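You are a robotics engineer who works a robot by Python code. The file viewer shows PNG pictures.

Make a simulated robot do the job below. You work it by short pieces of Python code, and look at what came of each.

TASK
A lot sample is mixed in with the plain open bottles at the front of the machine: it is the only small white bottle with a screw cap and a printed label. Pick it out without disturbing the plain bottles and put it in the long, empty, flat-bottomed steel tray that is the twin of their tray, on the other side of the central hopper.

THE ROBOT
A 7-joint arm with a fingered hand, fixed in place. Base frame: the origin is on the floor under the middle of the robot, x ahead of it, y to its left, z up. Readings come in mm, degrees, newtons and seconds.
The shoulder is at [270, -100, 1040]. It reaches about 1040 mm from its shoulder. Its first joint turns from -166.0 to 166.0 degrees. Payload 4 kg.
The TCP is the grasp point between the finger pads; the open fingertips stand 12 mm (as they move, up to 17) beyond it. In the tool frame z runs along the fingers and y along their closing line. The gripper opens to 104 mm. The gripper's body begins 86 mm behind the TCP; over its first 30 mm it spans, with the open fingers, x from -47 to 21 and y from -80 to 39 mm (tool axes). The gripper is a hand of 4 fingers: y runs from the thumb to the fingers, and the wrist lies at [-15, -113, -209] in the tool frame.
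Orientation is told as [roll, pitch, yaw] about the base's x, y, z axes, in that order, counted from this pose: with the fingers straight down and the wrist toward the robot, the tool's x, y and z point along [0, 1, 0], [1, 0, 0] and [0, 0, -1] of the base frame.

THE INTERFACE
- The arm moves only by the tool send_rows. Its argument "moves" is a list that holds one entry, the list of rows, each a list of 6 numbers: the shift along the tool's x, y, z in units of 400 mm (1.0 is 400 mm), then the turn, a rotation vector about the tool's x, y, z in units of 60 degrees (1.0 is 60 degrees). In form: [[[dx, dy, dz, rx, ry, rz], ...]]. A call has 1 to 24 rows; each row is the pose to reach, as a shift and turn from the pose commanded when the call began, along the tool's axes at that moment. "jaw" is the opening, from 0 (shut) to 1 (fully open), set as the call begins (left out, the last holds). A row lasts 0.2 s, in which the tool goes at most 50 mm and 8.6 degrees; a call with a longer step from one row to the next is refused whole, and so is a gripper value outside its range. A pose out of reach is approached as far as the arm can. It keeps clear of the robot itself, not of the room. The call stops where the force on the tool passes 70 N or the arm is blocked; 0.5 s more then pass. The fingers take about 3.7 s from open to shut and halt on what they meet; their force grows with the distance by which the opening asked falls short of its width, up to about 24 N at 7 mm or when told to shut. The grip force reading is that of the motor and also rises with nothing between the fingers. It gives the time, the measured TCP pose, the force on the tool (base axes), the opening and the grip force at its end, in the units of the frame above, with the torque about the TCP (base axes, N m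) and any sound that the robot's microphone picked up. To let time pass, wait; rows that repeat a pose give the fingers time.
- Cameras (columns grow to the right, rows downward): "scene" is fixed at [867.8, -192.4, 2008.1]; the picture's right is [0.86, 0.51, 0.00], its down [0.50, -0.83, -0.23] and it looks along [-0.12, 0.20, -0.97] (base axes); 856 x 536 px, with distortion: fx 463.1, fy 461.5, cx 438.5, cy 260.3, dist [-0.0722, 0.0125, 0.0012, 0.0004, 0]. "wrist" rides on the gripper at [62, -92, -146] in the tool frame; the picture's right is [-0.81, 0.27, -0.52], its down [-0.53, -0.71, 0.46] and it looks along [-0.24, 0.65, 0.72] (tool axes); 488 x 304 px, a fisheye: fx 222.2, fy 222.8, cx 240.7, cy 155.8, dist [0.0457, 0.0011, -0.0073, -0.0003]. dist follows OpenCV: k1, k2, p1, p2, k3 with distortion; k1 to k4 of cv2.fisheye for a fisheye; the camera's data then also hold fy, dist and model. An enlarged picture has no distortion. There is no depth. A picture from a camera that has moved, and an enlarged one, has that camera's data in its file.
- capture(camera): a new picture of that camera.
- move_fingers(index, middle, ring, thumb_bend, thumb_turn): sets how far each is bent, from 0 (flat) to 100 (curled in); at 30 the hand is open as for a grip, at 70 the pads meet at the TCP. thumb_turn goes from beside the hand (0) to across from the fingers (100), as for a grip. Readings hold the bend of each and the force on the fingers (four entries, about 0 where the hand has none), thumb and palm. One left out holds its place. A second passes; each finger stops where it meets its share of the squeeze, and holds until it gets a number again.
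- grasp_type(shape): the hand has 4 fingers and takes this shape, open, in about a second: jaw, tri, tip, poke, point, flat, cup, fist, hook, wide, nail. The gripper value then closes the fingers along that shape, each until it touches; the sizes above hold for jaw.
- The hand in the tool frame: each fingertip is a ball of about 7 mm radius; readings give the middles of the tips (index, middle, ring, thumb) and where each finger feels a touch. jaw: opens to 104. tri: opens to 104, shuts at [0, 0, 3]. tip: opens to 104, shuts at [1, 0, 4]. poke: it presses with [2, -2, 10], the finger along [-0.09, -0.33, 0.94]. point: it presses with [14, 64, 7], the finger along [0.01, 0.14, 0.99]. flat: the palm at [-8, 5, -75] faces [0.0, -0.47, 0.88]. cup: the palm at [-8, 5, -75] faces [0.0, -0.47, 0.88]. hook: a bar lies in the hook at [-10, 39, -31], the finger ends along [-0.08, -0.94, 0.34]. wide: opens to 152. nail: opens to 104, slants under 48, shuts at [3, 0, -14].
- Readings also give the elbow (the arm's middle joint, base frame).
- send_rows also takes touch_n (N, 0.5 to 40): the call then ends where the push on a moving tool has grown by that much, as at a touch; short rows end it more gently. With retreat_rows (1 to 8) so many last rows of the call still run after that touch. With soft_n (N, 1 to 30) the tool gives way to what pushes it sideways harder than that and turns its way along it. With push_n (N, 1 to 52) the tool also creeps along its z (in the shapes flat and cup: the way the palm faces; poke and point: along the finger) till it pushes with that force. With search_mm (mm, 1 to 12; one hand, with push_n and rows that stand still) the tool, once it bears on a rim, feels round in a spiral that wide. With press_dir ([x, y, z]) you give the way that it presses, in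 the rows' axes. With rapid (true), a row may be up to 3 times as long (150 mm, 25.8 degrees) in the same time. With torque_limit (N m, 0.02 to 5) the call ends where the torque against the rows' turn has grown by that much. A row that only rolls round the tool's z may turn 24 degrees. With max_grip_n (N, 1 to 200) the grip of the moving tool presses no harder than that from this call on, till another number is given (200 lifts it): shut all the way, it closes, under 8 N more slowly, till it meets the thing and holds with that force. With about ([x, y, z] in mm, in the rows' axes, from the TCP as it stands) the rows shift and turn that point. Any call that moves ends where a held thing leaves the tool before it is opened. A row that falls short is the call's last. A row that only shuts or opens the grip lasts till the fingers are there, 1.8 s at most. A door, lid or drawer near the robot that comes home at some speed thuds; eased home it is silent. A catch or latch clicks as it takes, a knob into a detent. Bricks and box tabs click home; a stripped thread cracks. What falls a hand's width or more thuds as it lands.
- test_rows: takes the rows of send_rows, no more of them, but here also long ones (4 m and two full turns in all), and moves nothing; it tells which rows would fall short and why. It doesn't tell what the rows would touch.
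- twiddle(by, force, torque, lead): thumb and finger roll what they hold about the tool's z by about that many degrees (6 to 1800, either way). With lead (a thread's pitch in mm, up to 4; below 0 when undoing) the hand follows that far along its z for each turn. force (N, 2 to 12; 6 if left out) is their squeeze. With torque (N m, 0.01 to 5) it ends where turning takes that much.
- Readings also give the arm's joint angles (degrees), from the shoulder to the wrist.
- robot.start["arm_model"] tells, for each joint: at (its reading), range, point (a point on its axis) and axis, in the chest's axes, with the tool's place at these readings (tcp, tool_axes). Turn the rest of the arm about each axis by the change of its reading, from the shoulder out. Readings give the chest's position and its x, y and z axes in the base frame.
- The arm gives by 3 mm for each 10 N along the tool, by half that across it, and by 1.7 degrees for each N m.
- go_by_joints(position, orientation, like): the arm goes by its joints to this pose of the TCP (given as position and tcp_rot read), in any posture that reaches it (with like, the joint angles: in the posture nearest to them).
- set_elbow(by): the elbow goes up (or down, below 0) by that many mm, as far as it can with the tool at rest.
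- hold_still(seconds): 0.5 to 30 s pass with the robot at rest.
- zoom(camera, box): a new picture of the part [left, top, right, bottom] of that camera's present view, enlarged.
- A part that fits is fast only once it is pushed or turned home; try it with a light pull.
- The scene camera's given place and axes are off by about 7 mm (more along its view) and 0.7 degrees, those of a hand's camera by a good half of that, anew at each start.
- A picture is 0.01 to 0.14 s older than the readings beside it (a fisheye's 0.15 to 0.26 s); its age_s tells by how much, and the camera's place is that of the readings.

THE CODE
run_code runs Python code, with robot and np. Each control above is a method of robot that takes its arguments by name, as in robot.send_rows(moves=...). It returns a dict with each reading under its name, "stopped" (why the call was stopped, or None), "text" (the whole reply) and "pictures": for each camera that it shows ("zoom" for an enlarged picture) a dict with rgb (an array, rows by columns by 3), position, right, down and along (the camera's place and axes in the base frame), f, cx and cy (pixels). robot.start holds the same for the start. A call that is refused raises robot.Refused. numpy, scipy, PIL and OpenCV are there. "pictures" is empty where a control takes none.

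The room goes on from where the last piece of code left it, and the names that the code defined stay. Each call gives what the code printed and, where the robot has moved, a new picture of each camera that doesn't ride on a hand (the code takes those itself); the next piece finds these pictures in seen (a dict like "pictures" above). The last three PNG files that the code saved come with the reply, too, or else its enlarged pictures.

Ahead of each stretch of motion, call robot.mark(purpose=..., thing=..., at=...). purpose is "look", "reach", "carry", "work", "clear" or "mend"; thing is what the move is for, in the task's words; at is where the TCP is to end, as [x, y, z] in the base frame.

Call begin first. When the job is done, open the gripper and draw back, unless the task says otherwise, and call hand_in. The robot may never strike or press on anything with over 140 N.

Request:
begin()

```text
The code runs in /workdir/runs/start0.
clock: 0.0
position: [513.0, -167.5, 1215.8]
tcp_rot: [0.1, 0.1, 0.0]
wrist_force: [-0.6, 0.1, -0.9]
ft_torque: [-0.02, -0.01, 0.0]
grip_width: 103.8
gripper_force: 0.0
shape: jaw
bend: [30.0, 30.0, 30.0, 30.0, 97.0]
finger forces: [0.0, 0.0, 0.0, 0.1, 0.0, 0.0]
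fingertips: [[5.3, 58.4, 3.3], [-11.2, 58.7, 3.7], [-27.9, 59.2, -0.1], [0.3, -58.9, 2.1]]
joint angles: [7.8, -38.8, -10.2, 129.5, 5.3, 53.5, -19.6]
elbow: [38.2, -74.3, 1396.5]
chest position: [271.6, -0.9, 1039.8]
chest axes: [[1.0, -0.0002, -0.0011], [0.0002, 1.0, 0.0008], [0.0011, -0.0008, 1.0]]
at 0 s; pictures: scene
```

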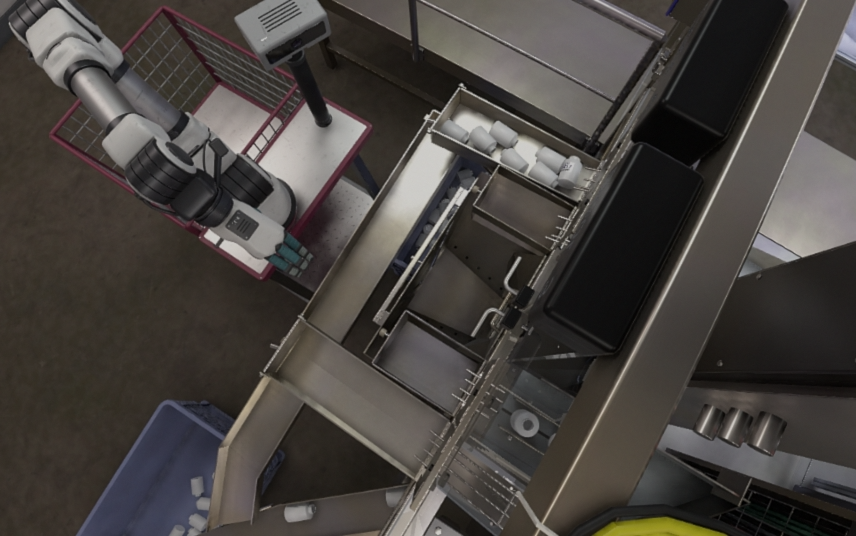

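```python
print(robot.start.keys())
print(robot.start['arm_model'])
from PIL import Image
def sv(p,n): Image.fromarray(p['rgb']).save(n)
r=robot.zoom(camera='scene',box=[420,70,620,220]); z1=r['pictures']['zoom']; sv(z1,'a.png')
print({k:v for k,v in z1.items() if k!='rgb'}, z1['rgb'].shape)
r=robot.zoom(camera='scene',box=[240,290,480,500]); z2=r['pictures']['zoom']; sv(z2,'b.png')
r=robot.capture(camera='wrist'); w0=r['pictures']['wrist']; sv(w0,'c.png')
print({k:v for k,v in w0.items() if k!='rgb'})
```

```text
dict_keys(['stopped', 'text', 'clock', 'position', 'tcp_rot', 'wrist_force', 'ft_torque', 'grip_width', 'gripper_force', 'shape', 'bend', 'finger forces', 'fingertips', 'joint angles', 'elbow', 'chest position', 'chest axes', 'pictures', 'arm_model'])
{'at': [7.79, -38.81, -10.18, 129.49, 5.27, 53.47, -19.56], 'range': [[-164.0, 164.0], [-84.0, 118.0], [-147.0, 147.0], [2.0, 147.0], [-164.0, 164.0], [-115.0, 115.0], [-172.0, 172.0]], 'point': [[-1.0, -99.2, -142.9], [-1.2, -99.1, 1.1], [-80.3, -88.2, 100.1], [-235.4, -74.0, 355.9], [-120.0, -110.9, 393.5], [126.2, -179.7, 388.8], [168.4, -179.8, 333.0]], 'axis': [[0.0011, -0.0008, -1.0], [0.1355, 0.9908, -0.0007], [-0.6218, 0.0856, 0.7785], [0.2697, 0.9566, 0.1103], [0.9629, -0.2693, -0.0183], [0.2674, 0.9424, 0.201], [0.6028, -0.0009, -0.7979]], 'slides': [False, False, False, False, False, False, False], 'tcp': [239.9, -164.9, 179.7], 'tool_axes': [[0.0003, 1.0, -0.0009], [1.0, -0.0003, 0.0012], [0.0012, -0.0009, -1.0]]}
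{'position': array([ 867.8, -192.4, 2008.1]), 'right': array([0.8572, 0.5149, 0.    ]), 'down': array([ 0.5014, -0.8346, -0.228 ]), 'along': array([-0.1174,  0.1955, -0.9736]), 'f': 1600.5, 'cx': 139.2, 'cy': 676.5, 'age_s': 0.04} (537, 856, 3)
{'position': array([ 419.1, -103.4, 1363.8]), 'right': array([ 0.276 , -0.8107,  0.5164]), 'down': array([-0.7143, -0.5325, -0.4542]), 'along': array([ 0.6431, -0.2436, -0.726 ]), 'f': 222.2, 'cx': 240.7, 'cy': 155.8, 'fy': 222.8, 'dist': array([ 0.0457,  0.0011, -0.0073, -0.0003]), 'model': 'fisheye', 'age_s': 0.237}
at 0 s; pictures: a.png, b.png, c.png
```

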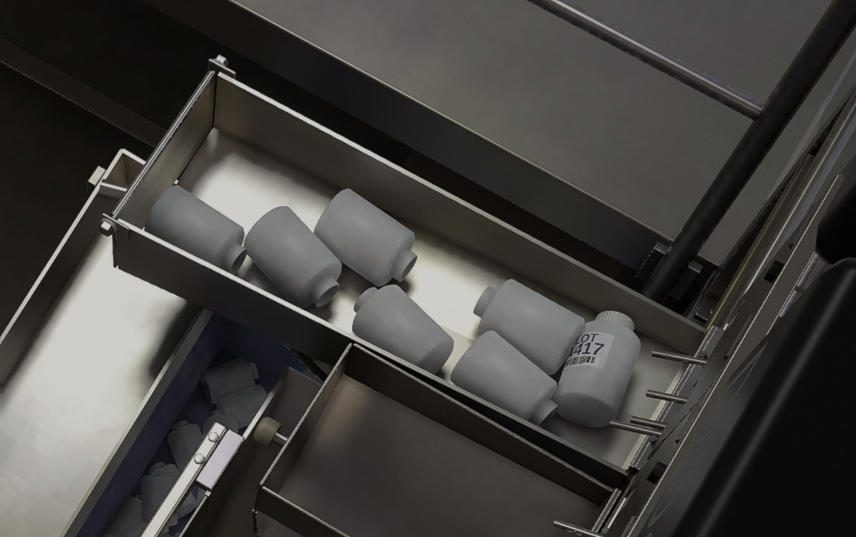

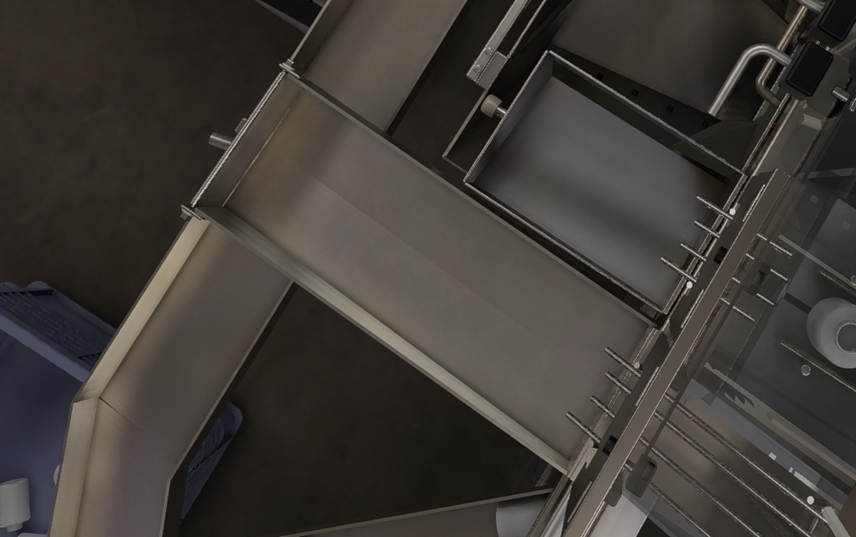

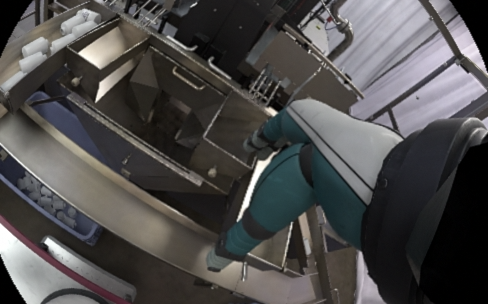

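```python
r=robot.zoom(camera='scene',box=[520,135,620,205]); z3=r['pictures']['zoom']; sv(z3,'a.png')
print({k:v for k,v in z3.items() if k!='rgb'}, z3['rgb'].shape)
r=robot.zoom(camera='wrist',box=[0,0,170,120]); wz1=r['pictures']['zoom']; sv(wz1,'b.png')
print({k:v for k,v in wz1.items() if k!='rgb'}, wz1['rgb'].shape)
Image.fromarray(w0['rgb']).resize((1464,912),Image.LANCZOS).save('c.png')
```

```text
{'position': array([ 867.8, -192.4, 2008.1]), 'right': array([0.8572, 0.5149, 0.    ]), 'down': array([ 0.5014, -0.8346, -0.228 ]), 'along': array([-0.1174,  0.1955, -0.9736]), 'f': 3438.2, 'cx': -560.5, 'cy': 949.9, 'age_s': 0.04} (537, 856, 3)
{'position': array([ 419.1, -103.4, 1363.8]), 'right': array([ 0.276 , -0.8107,  0.5164]), 'down': array([-0.7143, -0.5325, -0.4542]), 'along': array([ 0.6431, -0.2436, -0.726 ]), 'f': 246.8, 'cx': 529.0, 'cy': 529.0, 'age_s': 0.237} (488, 488, 3)
at 0 s; pictures: a.png, b.png, c.png
```

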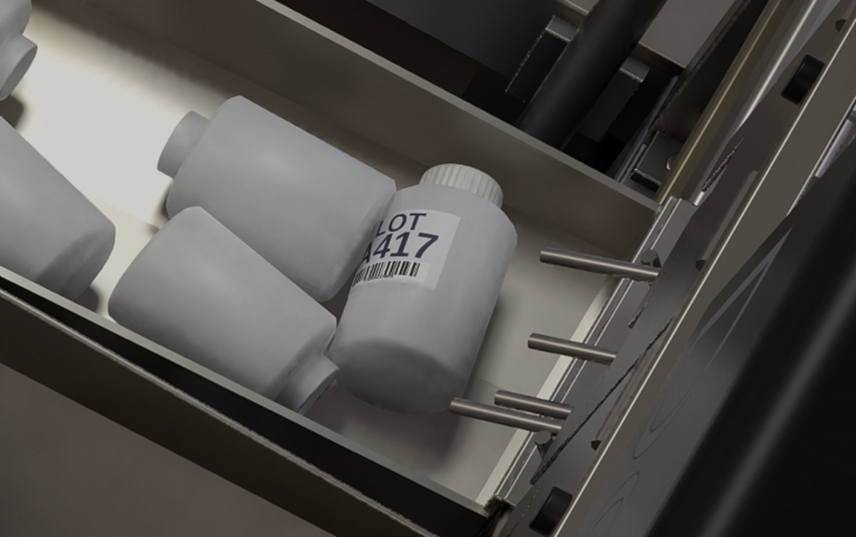

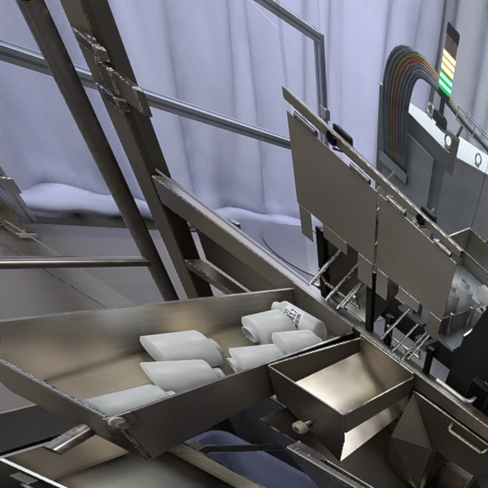

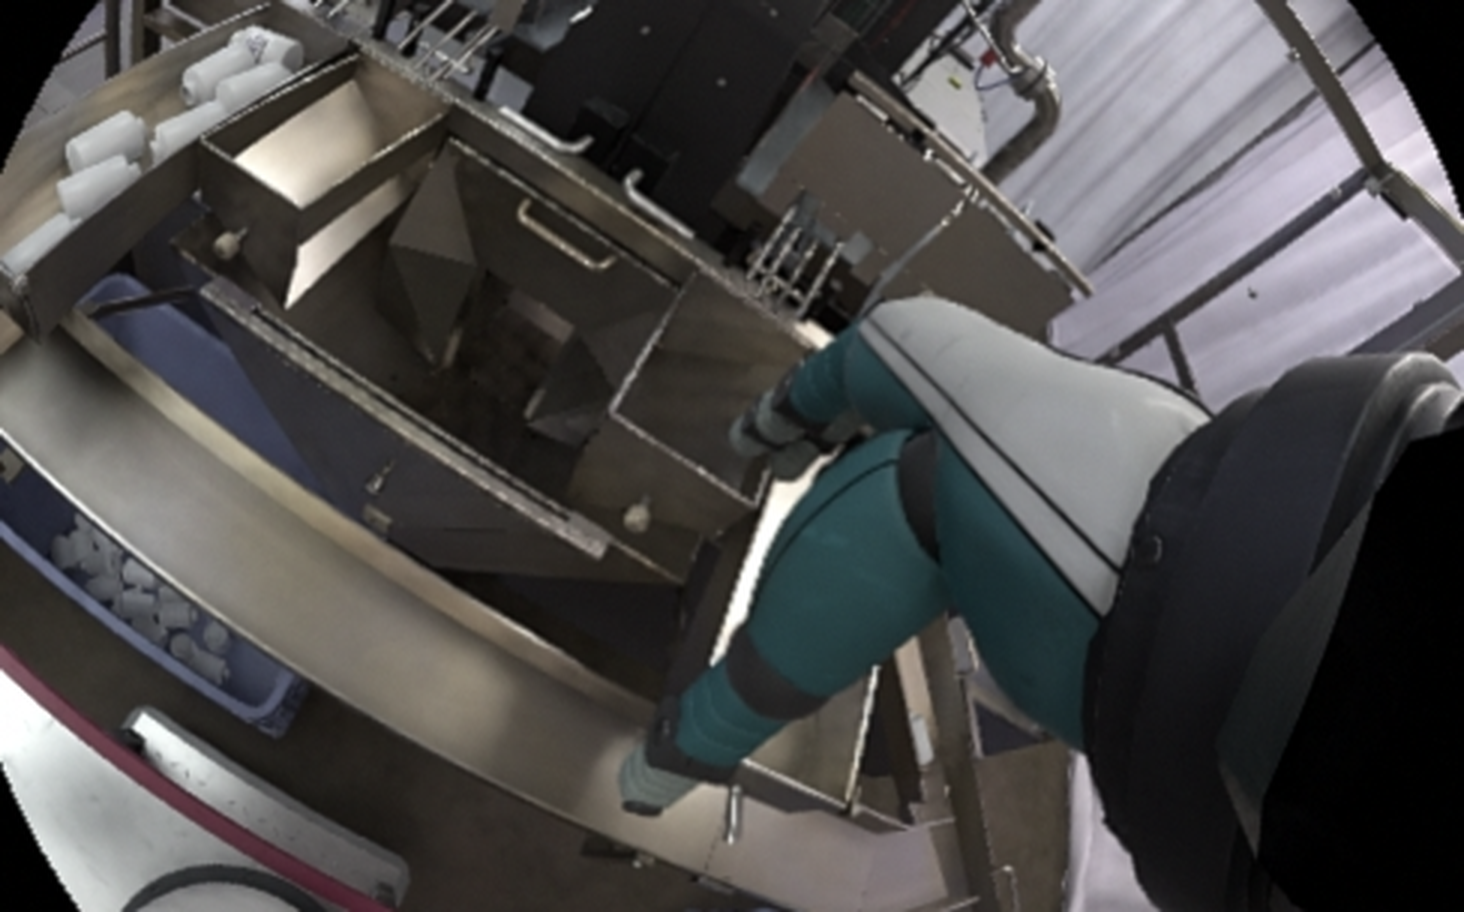

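```python
r=robot.zoom(camera='wrist',box=[50,0,130,55]); wz2=r['pictures']['zoom']
print({k:v for k,v in wz2.items() if k!='rgb'}, wz2['rgb'].shape)
def sv2(p,n,s=2):
    im=Image.fromarray(p['rgb']); im.resize((im.width*s,im.height*s),Image.LANCZOS).save(n)
sv2(wz2,'a.png'); sv2(wz1,'b.png')
r=robot.zoom(camera='wrist',box=[180,60,340,300]); wz3=r['pictures']['zoom']
print({k:v for k,v in wz3.items() if k!='rgb'}, wz3['rgb'].shape); sv2(wz3,'c.png')
```

```text
{'position': array([ 419.1, -103.4, 1363.8]), 'right': array([ 0.276 , -0.8107,  0.5164]), 'down': array([-0.7143, -0.5325, -0.4542]), 'along': array([ 0.6431, -0.2436, -0.726 ]), 'f': 597.6, 'cx': 831.2, 'cy': 738.6, 'age_s': 0.237} (488, 488, 3)
{'position': array([ 419.1, -103.4, 1363.8]), 'right': array([ 0.276 , -0.8107,  0.5164]), 'down': array([-0.7143, -0.5325, -0.4542]), 'along': array([ 0.6431, -0.2436, -0.726 ]), 'f': 381.9, 'cx': 200.3, 'cy': 185.0, 'age_s': 0.237} (488, 488, 3)
at 0 s; pictures: a.png, b.png, c.png
```

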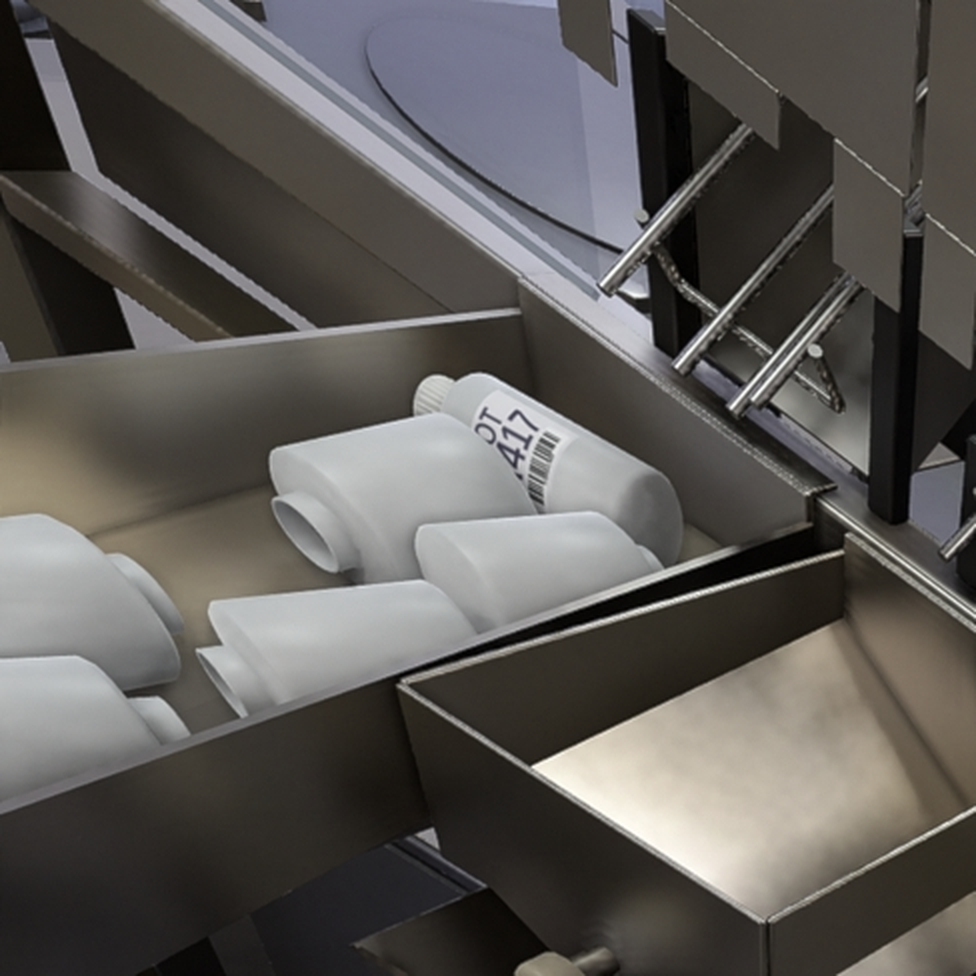

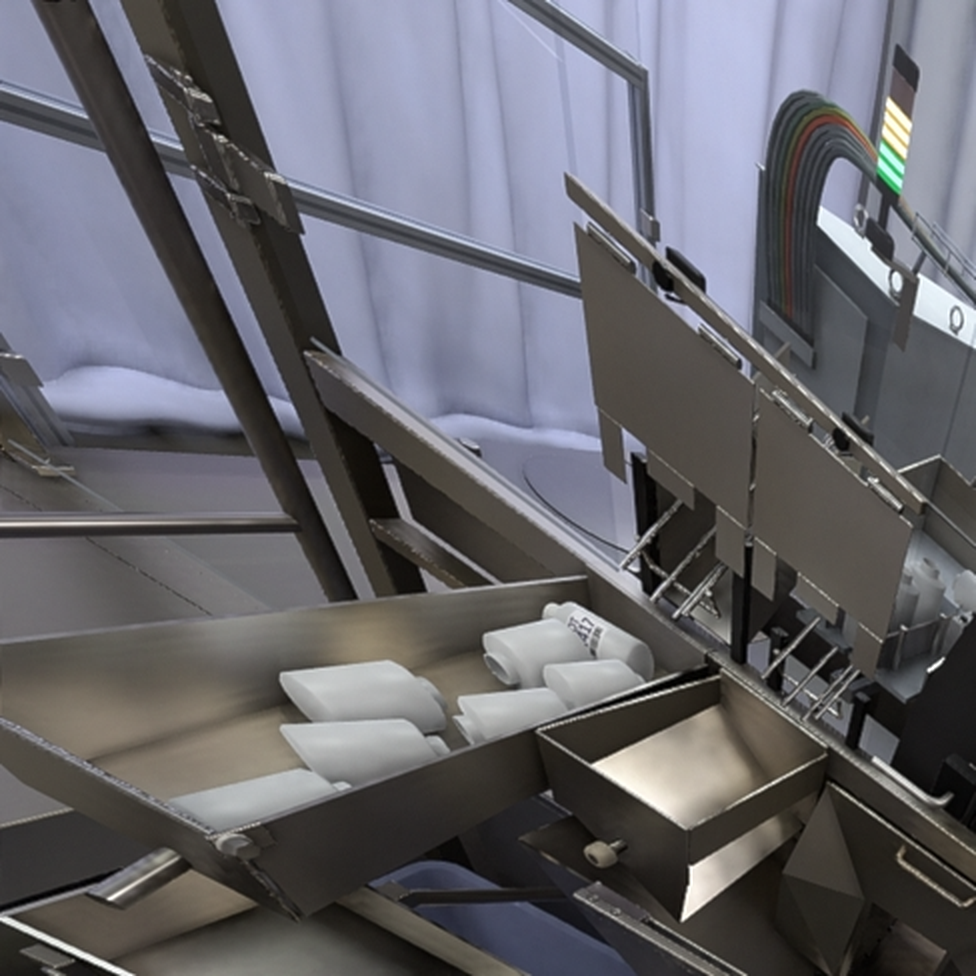

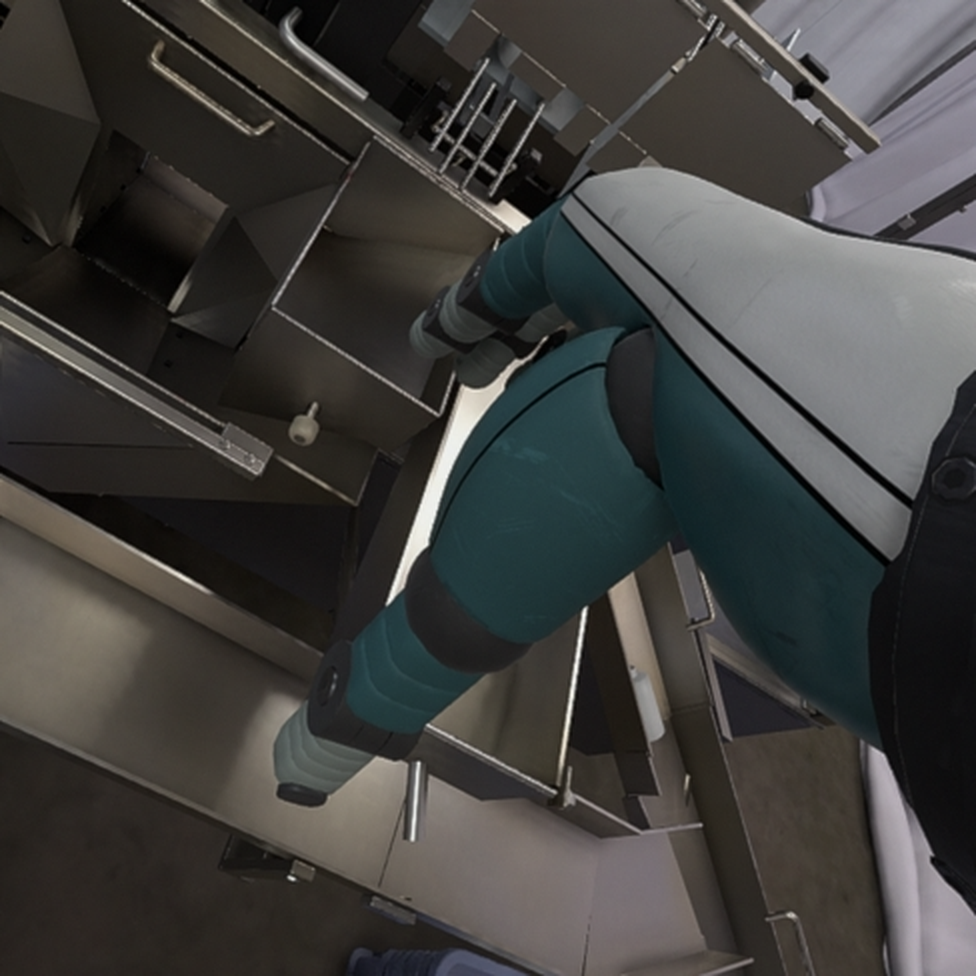

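```python
import cv2
def ray(p,u,v,s=1):
    if s!=1: u=(u+0.5)/s-0.5; v=(v+0.5)/s-0.5
    if 'dist' in p and p.get('dist') is not None:
        K=np.array([[p['f'],0,p['cx']],[0,p.get('fy',p['f']),p['cy']],[0,0,1]])
        pt=np.array([[[u,v]]],float)
        if p.get('model')=='fisheye': x,y=cv2.fisheye.undistortPoints(pt,K,np.array(p['dist']))[0,0]
        else: x,y=cv2.undistortPoints(pt,K,np.array(p['dist']))[0,0]
    else:
        x=(u-p['cx'])/p['f']; y=(v-p['cy'])/p['f']
    d=x*p['right']+y*p['down']+p['along']
    return np.array(p['position'],float), d/np.linalg.norm(d)
def tri(*rays):
    A=np.zeros((3,3));b=np.zeros(3)
    for o,d in rays:
        M=np.eye(3)-np.outer(d,d);A+=M;b+=M@o
    X=np.linalg.solve(A,b)
    return X.round(1),[round(float(np.linalg.norm(np.cross(X-o,d))),1) for o,d in rays]
def onz(r,z):
    o,d=r; return (o+d*(z-o[2])/d[2]).round(1)
def proj(p,X):
    X=np.atleast_2d(X)-p['position']
    c=np.stack([X@p['right'],X@p['down'],X@p['along']],1)
    if 'dist' in p and p.get('dist') is not None:
        K=np.array([[p['f'],0,p['cx']],[0,p.get('fy',p['f']),p['cy']],[0,0,1]])
        if p.get('model')=='fisheye': return cv2.fisheye.projectPoints(c[None],np.zeros(3),np.zeros(3),K,np.array(p['dist']))[0].reshape(-1,2)
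        return cv2.projectPoints(c,np.zeros(3),np.zeros(3),K,np.array(p['dist']))[0].reshape(-1,2)
    return np.stack([p['cx']+p['f']*c[:,0]/c[:,2],p['cy']+p['f']*c[:,1]/c[:,2]],1)
pairs={
'small tray near-left':(ray(z1,352,343),ray(wz2,400,682,2)),
'small tray near-right':(ray(z1,261,485),ray(wz2,768,922,2)),
'small tray far-left':(ray(z1,619,491),ray(wz2,845,548,2)),
'rod1':(ray(z3,542,257),ray(wz2,607,289,2)),
'rod2':(ray(z3,530,342),ray(wz2,680,370,2)),
'rod3':(ray(z3,497,398),ray(wz2,745,405,2)),
'rod4':(ray(z3,452,406),ray(wz2,735,411,2)),
'tray far left':(ray(z3,657,207),ray(wz2,520,312,2)),
'tray near right':(ray(z1,113,219),ray(wz1,222,833,2)),
'label 7 top right':(ray(z3,439,235),ray(wz2,519,410,2)),
'label corner tr':(ray(z3,461,215),ray(wz2,497,390,2)),
'barcode r':(ray(z3,420,265),ray(wz2,547,432,2)),
'knob':(ray(z1,265,431),ray(wz1,600,855,2)),
'st2 near-left':(ray(z2,549,52),ray(wz3,273,306,2)),
'st2 near-right':(ray(z2,465,181),ray(wz3,439,415,2)),
'st2 far-left':(ray(z2,745,176),ray(wz3,368,143,2)),
'knob2':(ray(z2,491,105),ray(wz3,303,430,2)),
'tray2 near-right':(ray(z2,192,207),ray(wz3,560,790,2)),
'tray2 handle end':(ray(z2,211,138),ray(wz3,412,838,2)),
}
for k,v in pairs.items(): print(k,*tri(*v))
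```

```text
small tray near-left [750.  290.6 975.5] [5.3, 5.3]
small tray near-right [747.9 165.2 978.1] [6.4, 6.4]
small tray far-left [958.  288.9 976.9] [4.7, 4.7]
rod1 [ 929.   361.8 1028.7] [4.0, 4.0]
rod2 [ 939.6  343.8 1012. ] [4.0, 4.0]
rod3 [ 939.1  318.  1017.8] [5.0, 5.0]
rod4 [ 927.4  310.  1020.1] [2.5, 2.5]
tray far left [956.3 426.4 976.3] [4.1, 4.1]
tray near right [558.1 288.1 972.6] [5.1, 5.1]
label 7 top right [900.4 379.3 978.7] [4.7, 4.7]
label corner tr [903.2 389.8 978.1] [4.4, 4.4]
barcode r [899.7 367.5 978.5] [4.2, 4.2]
knob [721.7 227.4 910.6] [5.7, 5.7]
st2 near-left [ 742.2 -128.5  984.4] [5.7, 5.7]
st2 near-right [ 738.4 -261.3  988.1] [4.9, 4.9]
st2 far-left [ 948.  -130.6  980.2] [4.1, 4.1]
knob2 [ 713.8 -194.5  923.8] [5.3, 5.3]
tray2 near-right [ 550.1 -397.4  998.6] [2.6, 2.6]
tray2 handle end [ 509.9 -349.9  937.7] [2.1, 2.1]
at 0 s; pictures: none, as the robot has not moved
```

```python
r=robot.zoom(camera='scene',box=[180,170,340,290]); zh=r['pictures']['zoom']
from scipy.spatial.transform import Rotation as Rot
R0=np.array([[0,1,0],[1,0,0],[0,0,-1.]]).T
def Rof(rpy): return Rot.from_euler('xyz',rpy,degrees=True).as_matrix()@R0
st=robot.start
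P=np.array(st['position']);R=Rof(st['tcp_rot'])
tips=np.array(st['fingertips'])@R.T+P
im=zh['rgb'].copy()
for q in proj(zh,tips): cv2.circle(im,tuple(int(round(a)) for a in q),3,(255,0,0),-1)
Image.fromarray(im).save('a.png')
im=cv2.resize(wz3['rgb'],None,fx=2,fy=2,interpolation=cv2.INTER_CUBIC)
for q in proj(wz3,tips): cv2.circle(im,tuple(int(round(a*2+.5)) for a in q),3,(255,0,0),-1)
Image.fromarray(im).save('b.png')
r=robot.zoom(camera='scene',box=[545,148,605,195]); z4=r['pictures']['zoom']; sv(z4,'c.png')
```

```text
at 0 s; pictures: a.png, b.png, c.png
```

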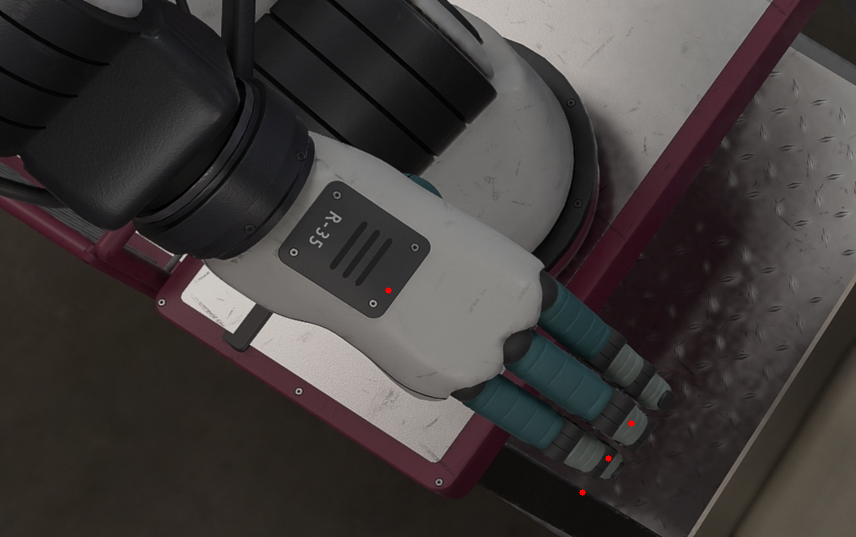

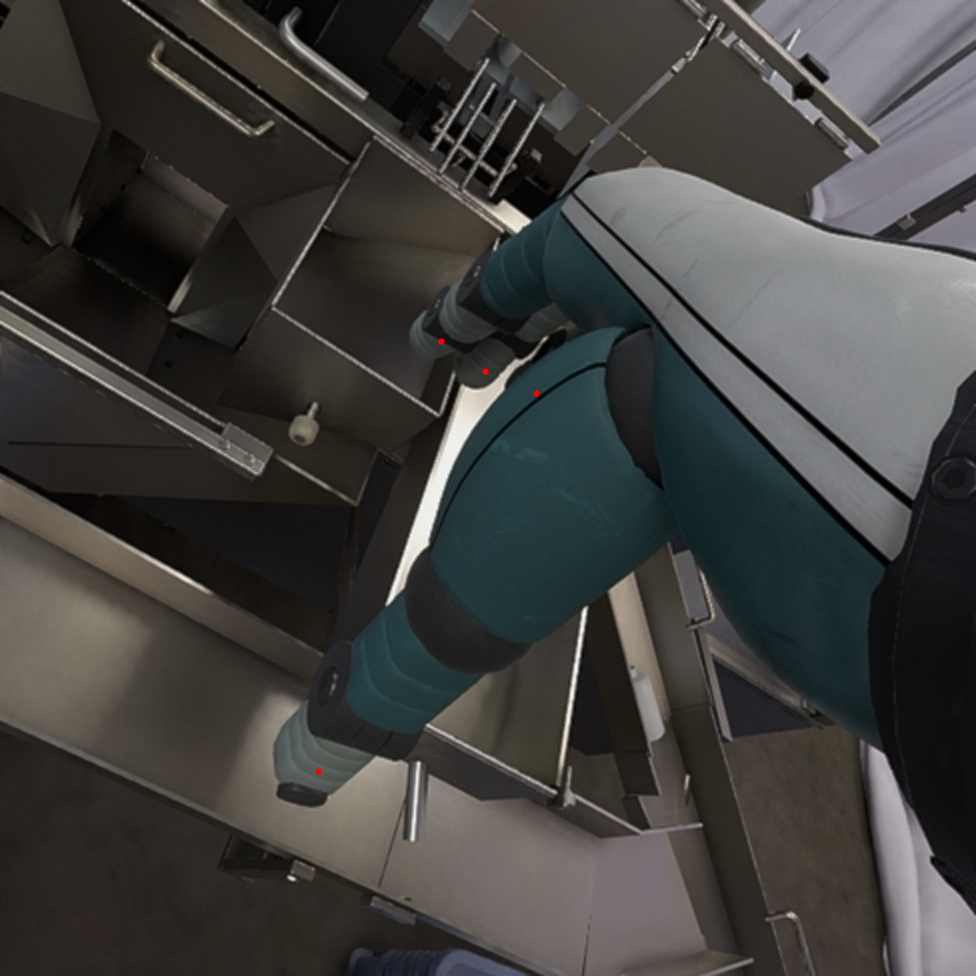

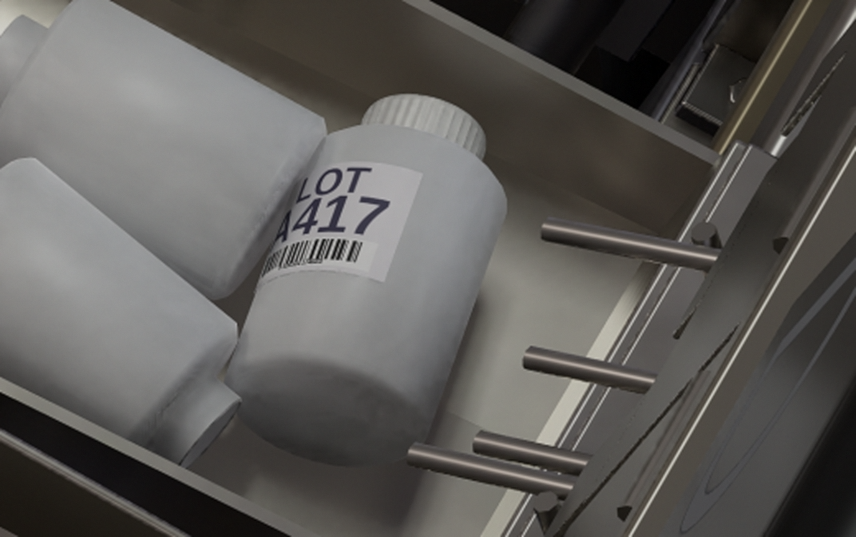

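```python
from scipy.optimize import least_squares
def camtype(p): return 'scene' if abs(p['position'][2]-2008.1)<1 else 'wrist'
cal={'scene':np.zeros(6),'wrist':np.zeros(6)}
def corr(p,c=None):
    c=(c or cal)[camtype(p)]
    A=np.stack([p['right'],p['down'],p['along']],1)
    A2=A@Rot.from_rotvec(np.radians(c[3:])).as_matrix()
    q=dict(p); q['position']=p['position']+A@c[:3]; q['right'],q['down'],q['along']=A2.T
    return q
obs={}
def add(n,p,u,v,s=1):
    obs.setdefault(n,[]).append((p,(u+.5)/s-.5,(v+.5)/s-.5))
L=[('s1nl',z1,352,343,wz2,400,682),('s1nr',z1,261,485,wz2,768,922),('s1fl',z1,619,491,wz2,845,548),
('rod1',z3,542,257,wz2,607,289),('rod2',z3,530,342,wz2,680,370),('t1fl',z3,657,207,wz2,520,312),
('t1nr',z1,113,219,wz1,222,833),('l7',z3,439,235,wz2,519,410),('lc',z3,461,215,wz2,497,390),('bc',z3,420,265,wz2,547,432),
('knob1',z1,265,431,wz1,600,855),('s2nl',z2,549,52,wz3,273,306),('s2nr',z2,465,181,wz3,439,415),('s2fl',z2,745,176,wz3,368,143),('knob2',z2,491,105,wz3,303,430),('t2h',z2,211,138,wz3,412,838),('t2nr',z2,192,207,wz3,560,790)]
for n,a,u,v,b,u2,v2 in L: add(n,a,u,v); add(n,b,u2,v2,2)
known=[(zh,657,393,tips[0],2.),(zh,631,427,tips[1],2.),(zh,607,462,tips[2],2.),(wz3,214.7,168.7,tips[0],1.2),(wz3,238.2,183.2,tips[1],1.2),(wz3,152.5,382.5,tips[3],1.2)]
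level=[('s1nl','s2nr'),('s1nr','s2nl'),('s1fl','s2fl'),('knob1','knob2')]
def perp(r,X):
    o,d=r; w=X-o; return w-d*(w@d)
def tri0(rays):
    A=np.zeros((3,3));b=np.zeros(3)
    for o,d in rays:
        M=np.eye(3)-np.outer(d,d);A+=M;b+=M@o
    return np.linalg.solve(A,b)
def ba():
    global cal,pts
    def f(x,ret=False):
        c={'scene':x[:6],'wrist':x[6:]}
        res=list(x[:6]/[5,5,9,.5,.5,.5])+list(x[6:]/[3,3,4,.3,.3,.3]); Ps={};E={}
        for n,o in obs.items():
            if len(o)<2: continue
            rs=[ray(corr(p,c),u,v) for p,u,v in o]; X=tri0(rs); Ps[n]=X
            E[n]=[round(float(np.linalg.norm(perp(r,X))),1) for r in rs]
            for r in rs: res+=list(perp(r,X)/0.7)
        for p,u,v,X,s in known: res+=list(perp(ray(corr(p,c),u,v),X)/s)
        for a,b in level: res.append((Ps[a][2]-Ps[b][2])/1.5)
        return (Ps,E) if ret else np.array(res)
    s=least_squares(f,np.r_[cal['scene'],cal['wrist']],loss='soft_l1')
    cal={'scene':s.x[:6],'wrist':s.x[6:]}; pts,E=f(s.x,True)
    print({k:v.round(2) for k,v in cal.items()})
    for n in pts: print(n,pts[n].round(1),E[n])
    print([round(float(np.linalg.norm(perp(ray(corr(p),u,v),X))),1) for p,u,v,X,s in known])
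ba()
```

```text
{'scene': array([-8.98,  7.34,  6.15, -0.19, -0.11, -0.51]), 'wrist': array([ 2.27,  0.36, -2.41, -0.13,  0.09,  0.01])}
s1nl [742.5 273.2 985.6] [0.0, 0.0]
s1nr [741.8 151.8 986.1] [0.5, 0.5]
s1fl [947.9 274.1 984.7] [0.2, 0.2]
rod1 [ 918.3  344.8 1036.3] [0.2, 0.2]
rod2 [ 929.1  327.4 1019.7] [0.2, 0.2]
t1fl [944.8 407.7 985.3] [0.2, 0.2]
t1nr [554.6 266.4 987.7] [0.5, 0.5]
l7 [890.  361.3 987.8] [0.4, 0.4]
lc [892.7 371.6 987.3] [0.2, 0.2]
bc [889.5 349.8 987.4] [0.1, 0.1]
knob1 [715.5 211.8 921.3] [0.2, 0.2]
s2nl [ 740.7 -137.   985.4] [0.0, 0.0]
s2nr [ 738.6 -270.2  986.8] [0.4, 0.4]
s2fl [ 944.3 -138.3  983.2] [0.6, 0.6]
knob2 [ 713.4 -203.3  922.3] [0.1, 0.1]
t2h [ 509.4 -364.   925.4] [0.9, 0.9]
t2nr [ 550.7 -411.   990.6] [0.3, 0.3]
[1.7, 0.7, 1.2, 0.4, 0.7, 0.8]
at 0 s; pictures: none, as the robot has not moved
```

```python
def axis_of(yaw,el=0): 
    y,e=np.radians([yaw,el]); return np.array([np.cos(y)*np.cos(e),np.sin(y)*np.cos(e),np.sin(e)])
def fitcyl(sil,x0,fixel=True):
    rs=[ray(corr(p),u,v,s) for p,u,v,s in sil]
    def f(x):
        c=x[:3];a=axis_of(x[3],x[5])
        r=[]
        for o,d in rs:
            n=np.cross(a,d);n/=np.linalg.norm(n); r.append(abs((o-c)@n)-x[4])
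        r.append((c-x0[:3])@a); r.append(x[5]*(5 if fixel else 0.1))
        return r
    s=least_squares(f,x0); print(s.x.round(1),np.round(s.fun,1)); return s.x
S=fitcyl([(z4,503,222,1),(z4,470,315,1),(z4,436,410,1),(z4,240,335,1),(z4,256,290,1),(z4,305,170,1),(wz2,500,379,2),(wz2,580,427,2),(wz2,655,470,2)],np.array([895,350,963,100,24,0.]))
A_=fitcyl([(z3,250,100,1),(z3,385,173,1),(z3,230,236,1),(z3,305,293,1),(wz2,290,444,2),(wz2,430,413,2)],np.array([835,360,963,180,24,0.]),False)
B_=fitcyl([(z3,210,213,1),(z3,325,306,1),(z3,125,327,1),(wz2,435,523,2),(wz2,590,512,2)],np.array([845,310,963,0,24,0.]),False)
def circle(c,a,r,n=72):
    u=np.cross(a,[0,0,1.]);u/=np.linalg.norm(u);v=np.cross(a,u);t=np.linspace(0,2*np.pi,n)
    return c+r*(np.outer(np.cos(t),u)+np.outer(np.sin(t),v))
def draw(p,curves,name,s=1):
    im=cv2.resize(p['rgb'],None,fx=s,fy=s,interpolation=cv2.INTER_CUBIC)
    cols=[(255,0,0),(0,255,0),(0,128,255),(255,255,0),(255,0,255),(0,255,255)]
    for i,C in enumerate(curves):
        q=(proj(corr(p),np.array(C,float))+.5)*s-.5
        if len(q)==1: cv2.circle(im,tuple(int(round(a)) for a in q[0]),3,cols[i%6],-1)
        else: cv2.polylines(im,[np.round(q*16).astype(np.int32)],False,cols[i%6],1,cv2.LINE_AA,4)
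    Image.fromarray(im).save(name)
a=axis_of(S[3]);c=S[:3]
cs=[circle(c+a*-30,a,S[4]),circle(c+a*32,a,S[4]),circle(c+a*52,a,14)]
draw(z4,cs,'a.png');draw(wz2,cs,'b.png',2)
for n,p,u,v in [('t1 right wall far',z3,484,512),('t1 right wall',z3,0,270),('t1 left wall',z3,270,5),('t1 left near',z1,217,73),('t2 nl',z2,285,72),('t2 nr',z2,196,206),('t2 fl',z2,660,326),('t2 fr',z2,567,475)]:
    print(n,onz(ray(corr(p),u,v),985.5))
```

```text
[896.3 350.2 966.1  99.6  22.   -0. ] [-0.   0.   0.   0.2  0.4 -0.6 -0.6 -0.2  0.8  0.  -0.1]
[835.6 362.4 961.3 173.   21.1  -8.6] [-0.9  0.9 -1.6  1.6 -0.2  0.1  0.  -0.9]
[846.  314.5 961.3 -11.5  22.2   1.4] [ 0.  -0.  -0.  -0.   0.  -0.   0.1]
t1 right wall far [945.4 287.7 985.5]
t1 right wall [776.7 279.5 985.5]
t1 left wall [805.9 405.5 985.5]
t1 left near [557.3 403.  985.5]
t2 nl [ 550.3 -274.6  985.5]
t2 nr [ 551.8 -409.3  985.5]
t2 fl [ 945.1 -283.8  985.5]
t2 fr [ 940.1 -423.5  985.5]
at 0 s; pictures: a.png, b.png
```

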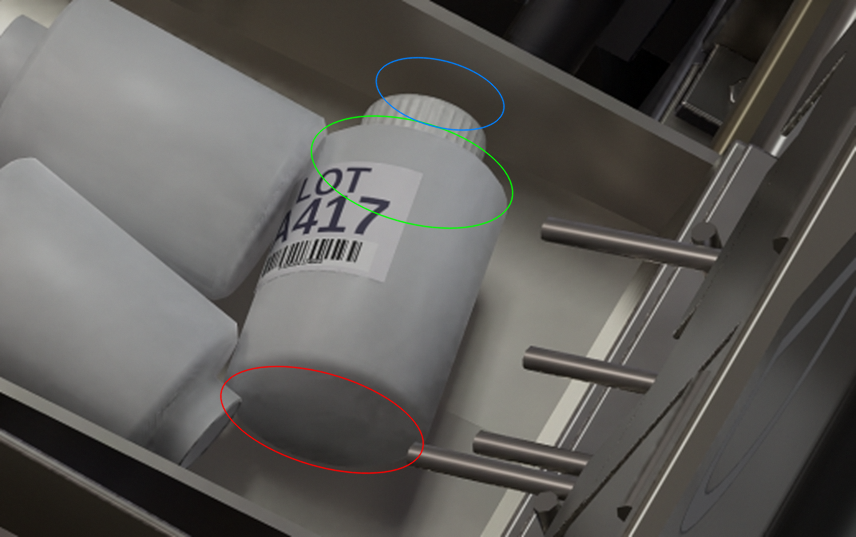

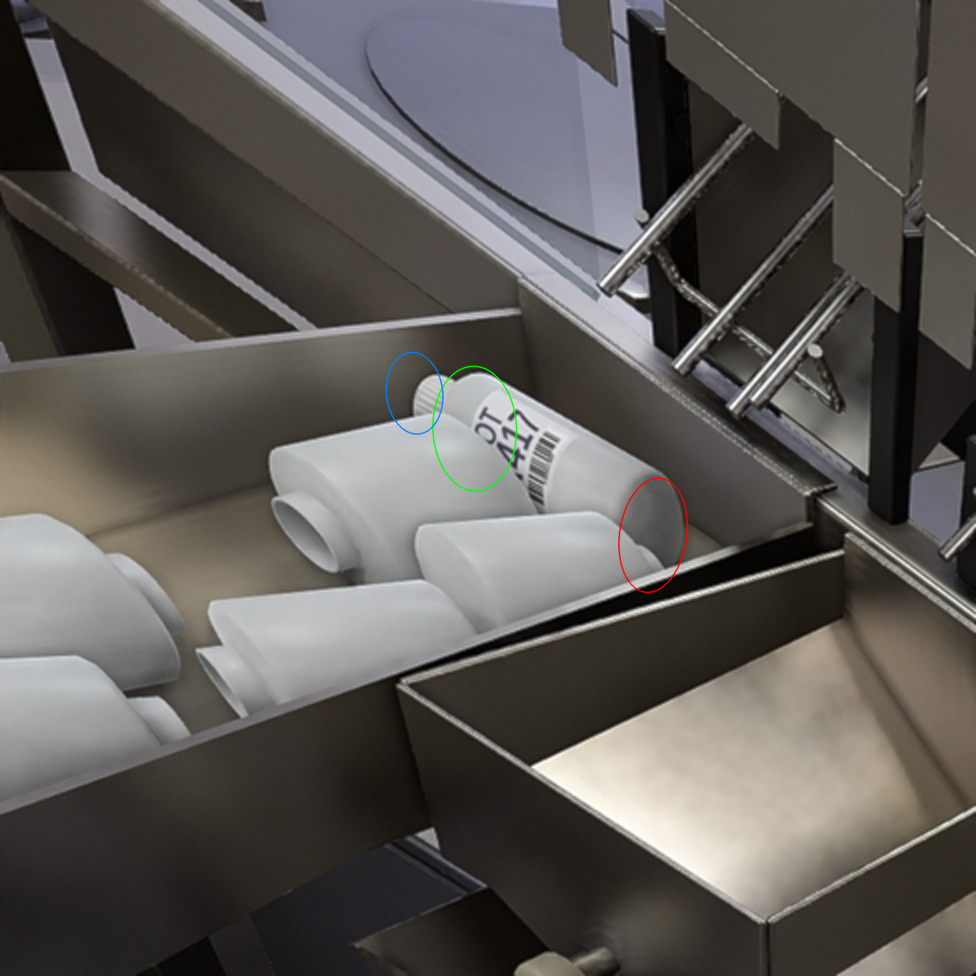

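```python
def plane(p,a,b,s=1):
    o,d1=ray(corr(p),*a,s);_,d2=ray(corr(p),*b,s);n=np.cross(d1,d2);return o,n/np.linalg.norm(n)
def hit(r,pl):
    o,d=r;q,n=pl;return (o+d*((q-o)@n)/(d@n)).round(1)
pl=plane(wz1,(340,590),(60,0),2); print('post',hit(ray(corr(z1),655,295),pl),hit(ray(corr(z1),850,0),pl))
pl=plane(wz1,(0,522),(295,523),2); print('rail',hit(ray(corr(z1),535,0),pl),hit(ray(corr(z1),757,112),pl))
pl=plane(wz2,(95,535),(268,487),2); print('floor edge',hit(ray(corr(z1),215,130),pl),hit(ray(corr(z1),480,268),pl))
pl=(np.array([955,0,0.]),np.array([1,0,0.]))
for uv in [(575,225),(620,480),(567,178),(910,525),(875,675)]: print('flap',hit(ray(corr(wz1),*uv,2),pl))
def Rgrasp(yaw,lean,pitch=0):
    # lean: about tool y (hand leans toward tool +x); pitch: about tool x
    return Rof([0,0,yaw])@Rot.from_euler('y',-lean,degrees=True).as_matrix()@Rot.from_euler('x',pitch,degrees=True).as_matrix()
Rg=Rgrasp(99.6,25); print(Rg.round(2), np.array([895,357,968])+Rg@[-15,-113,-209])
cur=dict(st)
def pose(): return np.array(cur['position'],float),Rof(cur['tcp_rot'])
def rows_of(poses):
    P,R=pose()
    return [[float(v) for v in np.r_[R.T@(p-P)/400,np.degrees(Rot.from_matrix(R.T@r).as_rotvec())/60]] for p,r in poses]
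print(robot.test_rows(moves=[rows_of([(np.array([650,90,1190]),Rgrasp(27,3)),(np.array([790,345,1120]),Rgrasp(55,6)),(np.array([865,352,1035]),Rg),(np.array([895,357,968]),Rg),(np.array([850,350,1070]),Rg),(np.array([780,0,1090]),Rgrasp(70,15)),(np.array([740,-347,1060]),Rgrasp(45,0)),(np.array([740,-347,968]),Rgrasp(45,0))])])['text'])
```

```text
post [919.7 678.  548.7] [ 914.8  671.5 1009.3]
rail [706.2 663.3 868.2] [904.  675.  856.9]
floor edge [561.7 398.7 922.2] [787.9 386.  953.5]
flap [ 955.   386.1 1207.4]
flap [ 955.   371.6 1081.9]
flap [ 955.   387.9 1224.9]
flap [ 955.   125.8 1208.3]
flap [ 955.   124.7 1088.7]
[[-0.89 -0.17  0.42]
 [-0.15  0.99  0.07]
 [-0.42  0.   -0.91]] [ 840.15882104  233.11938579 1163.75760142]
every row is in reach
fingertips at the last pose, as now bent (base frame): [[775.0, -301.0, 968.0], [788.0, -312.0, 967.0], [800.0, -324.0, 971.0], [697.0, -388.0, 969.0]]
at 0 s; pictures: scene
```

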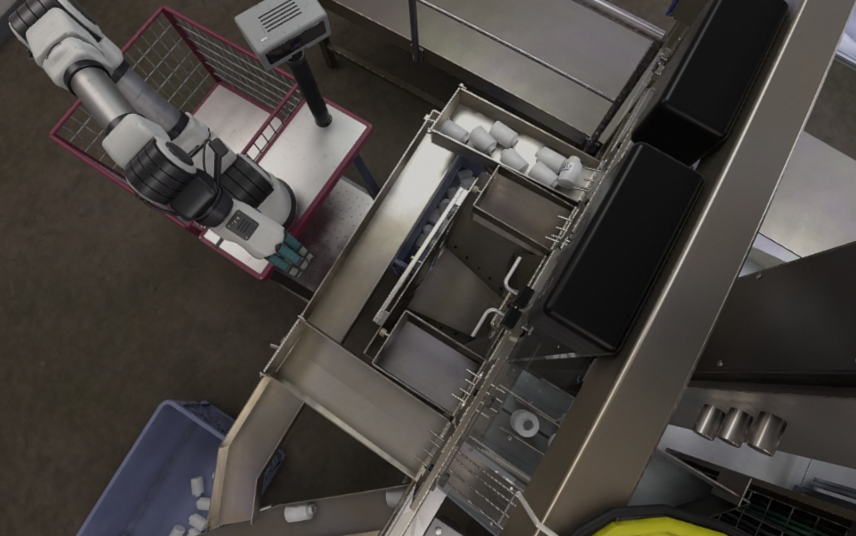

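```python
from scipy.spatial.transform import Slerp
from scipy.interpolate import PchipInterpolator
def path(wps,step=40,rstep=7,nmin=3):
    P,R=pose(); Ps=[P]+[np.array(w[0],float) for w in wps]; Rs=[R]+[w[1] for w in wps]
    d=[max(np.linalg.norm(Ps[i+1]-Ps[i])/step,np.degrees(Rot.from_matrix(Rs[i].T@Rs[i+1]).magnitude())/rstep,1e-3) for i in range(len(wps))]
    t=np.r_[0,np.cumsum(d)]; n=int(min(24,max(nmin,np.ceil(t[-1])+2)))
    v=np.minimum(1,np.minimum(np.arange(1,n+1),np.arange(n,0,-1))/3.); s=np.clip(np.cumsum(v)/v.sum()*t[-1],0,t[-1])
    f=PchipInterpolator(t,np.array(Ps)); sl=Slerp(t,Rot.from_matrix(np.array(Rs)))
    return [(f(x),sl(x).as_matrix()) for x in s]
def show(r):
    global cur
    cur=r
    for k in ['stopped','clock','position','tcp_rot','wrist_force','ft_torque','grip_width','gripper_force','bend','finger forces','fingertips','joint angles','elbow']: print(k,r.get(k))
    for k in r:
        if k not in st and k not in('text',): print('**',k,r[k])
def go(wps,step=40,rstep=7,nmin=3,**kw):
    r=robot.send_rows(moves=[rows_of(path(wps,step,rstep,nmin))],**kw); show(r); return r
robot.mark(purpose='reach',thing='lot sample',at=[805,345,1100])
r=go([([660,90,1185],Rgrasp(28,3)),([805,345,1100],Rgrasp(58,8))])
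w1=robot.capture(camera='wrist')['pictures']['wrist']; sv2(w1,'a.png',2)
def wzoom(X,half=35,cam='wrist'):
    w=robot.capture(camera=cam)['pictures'][cam]
    u,v=proj(corr(w),np.array(X,float))[0]; H,W=w['rgb'].shape[:2]
    hv=half if cam=='wrist' else half*0.63
    return robot.zoom(camera=cam,box=[int(max(0,u-half)),int(max(0,v-hv)),int(min(W,u+half)),int(min(H,v+hv))])['pictures']['zoom']
wz4=wzoom([895,355,975],55); sv2(wz4,'b.png')
```

```text
stopped None
clock 4.8
position [803.2, 345.7, 1101.9]
tcp_rot [-8.1, 0.0, 57.8]
wrist_force [-0.1, -0.8, 0.4]
ft_torque [-0.03, 0.0, -0.01]
grip_width 103.8
gripper_force 0.1
bend [30.0, 30.0, 30.0, 30.0, 97.0]
finger forces [0.0, 0.0, 0.0, 0.0, 0.0, 0.0]
fingertips [[5.3, 58.4, 3.3], [-11.2, 58.7, 3.7], [-27.9, 59.2, -0.1], [0.3, -58.9, 2.1]]
joint angles [-19.0, 27.0, 27.3, 85.6, -13.6, 32.8, -11.9]
elbow [478.2, -9.5, 1402.9]
** joints allow a turn about the tool's z of [140.0, -90.0]
at 5 s; pictures: scene, a.png, b.png
```

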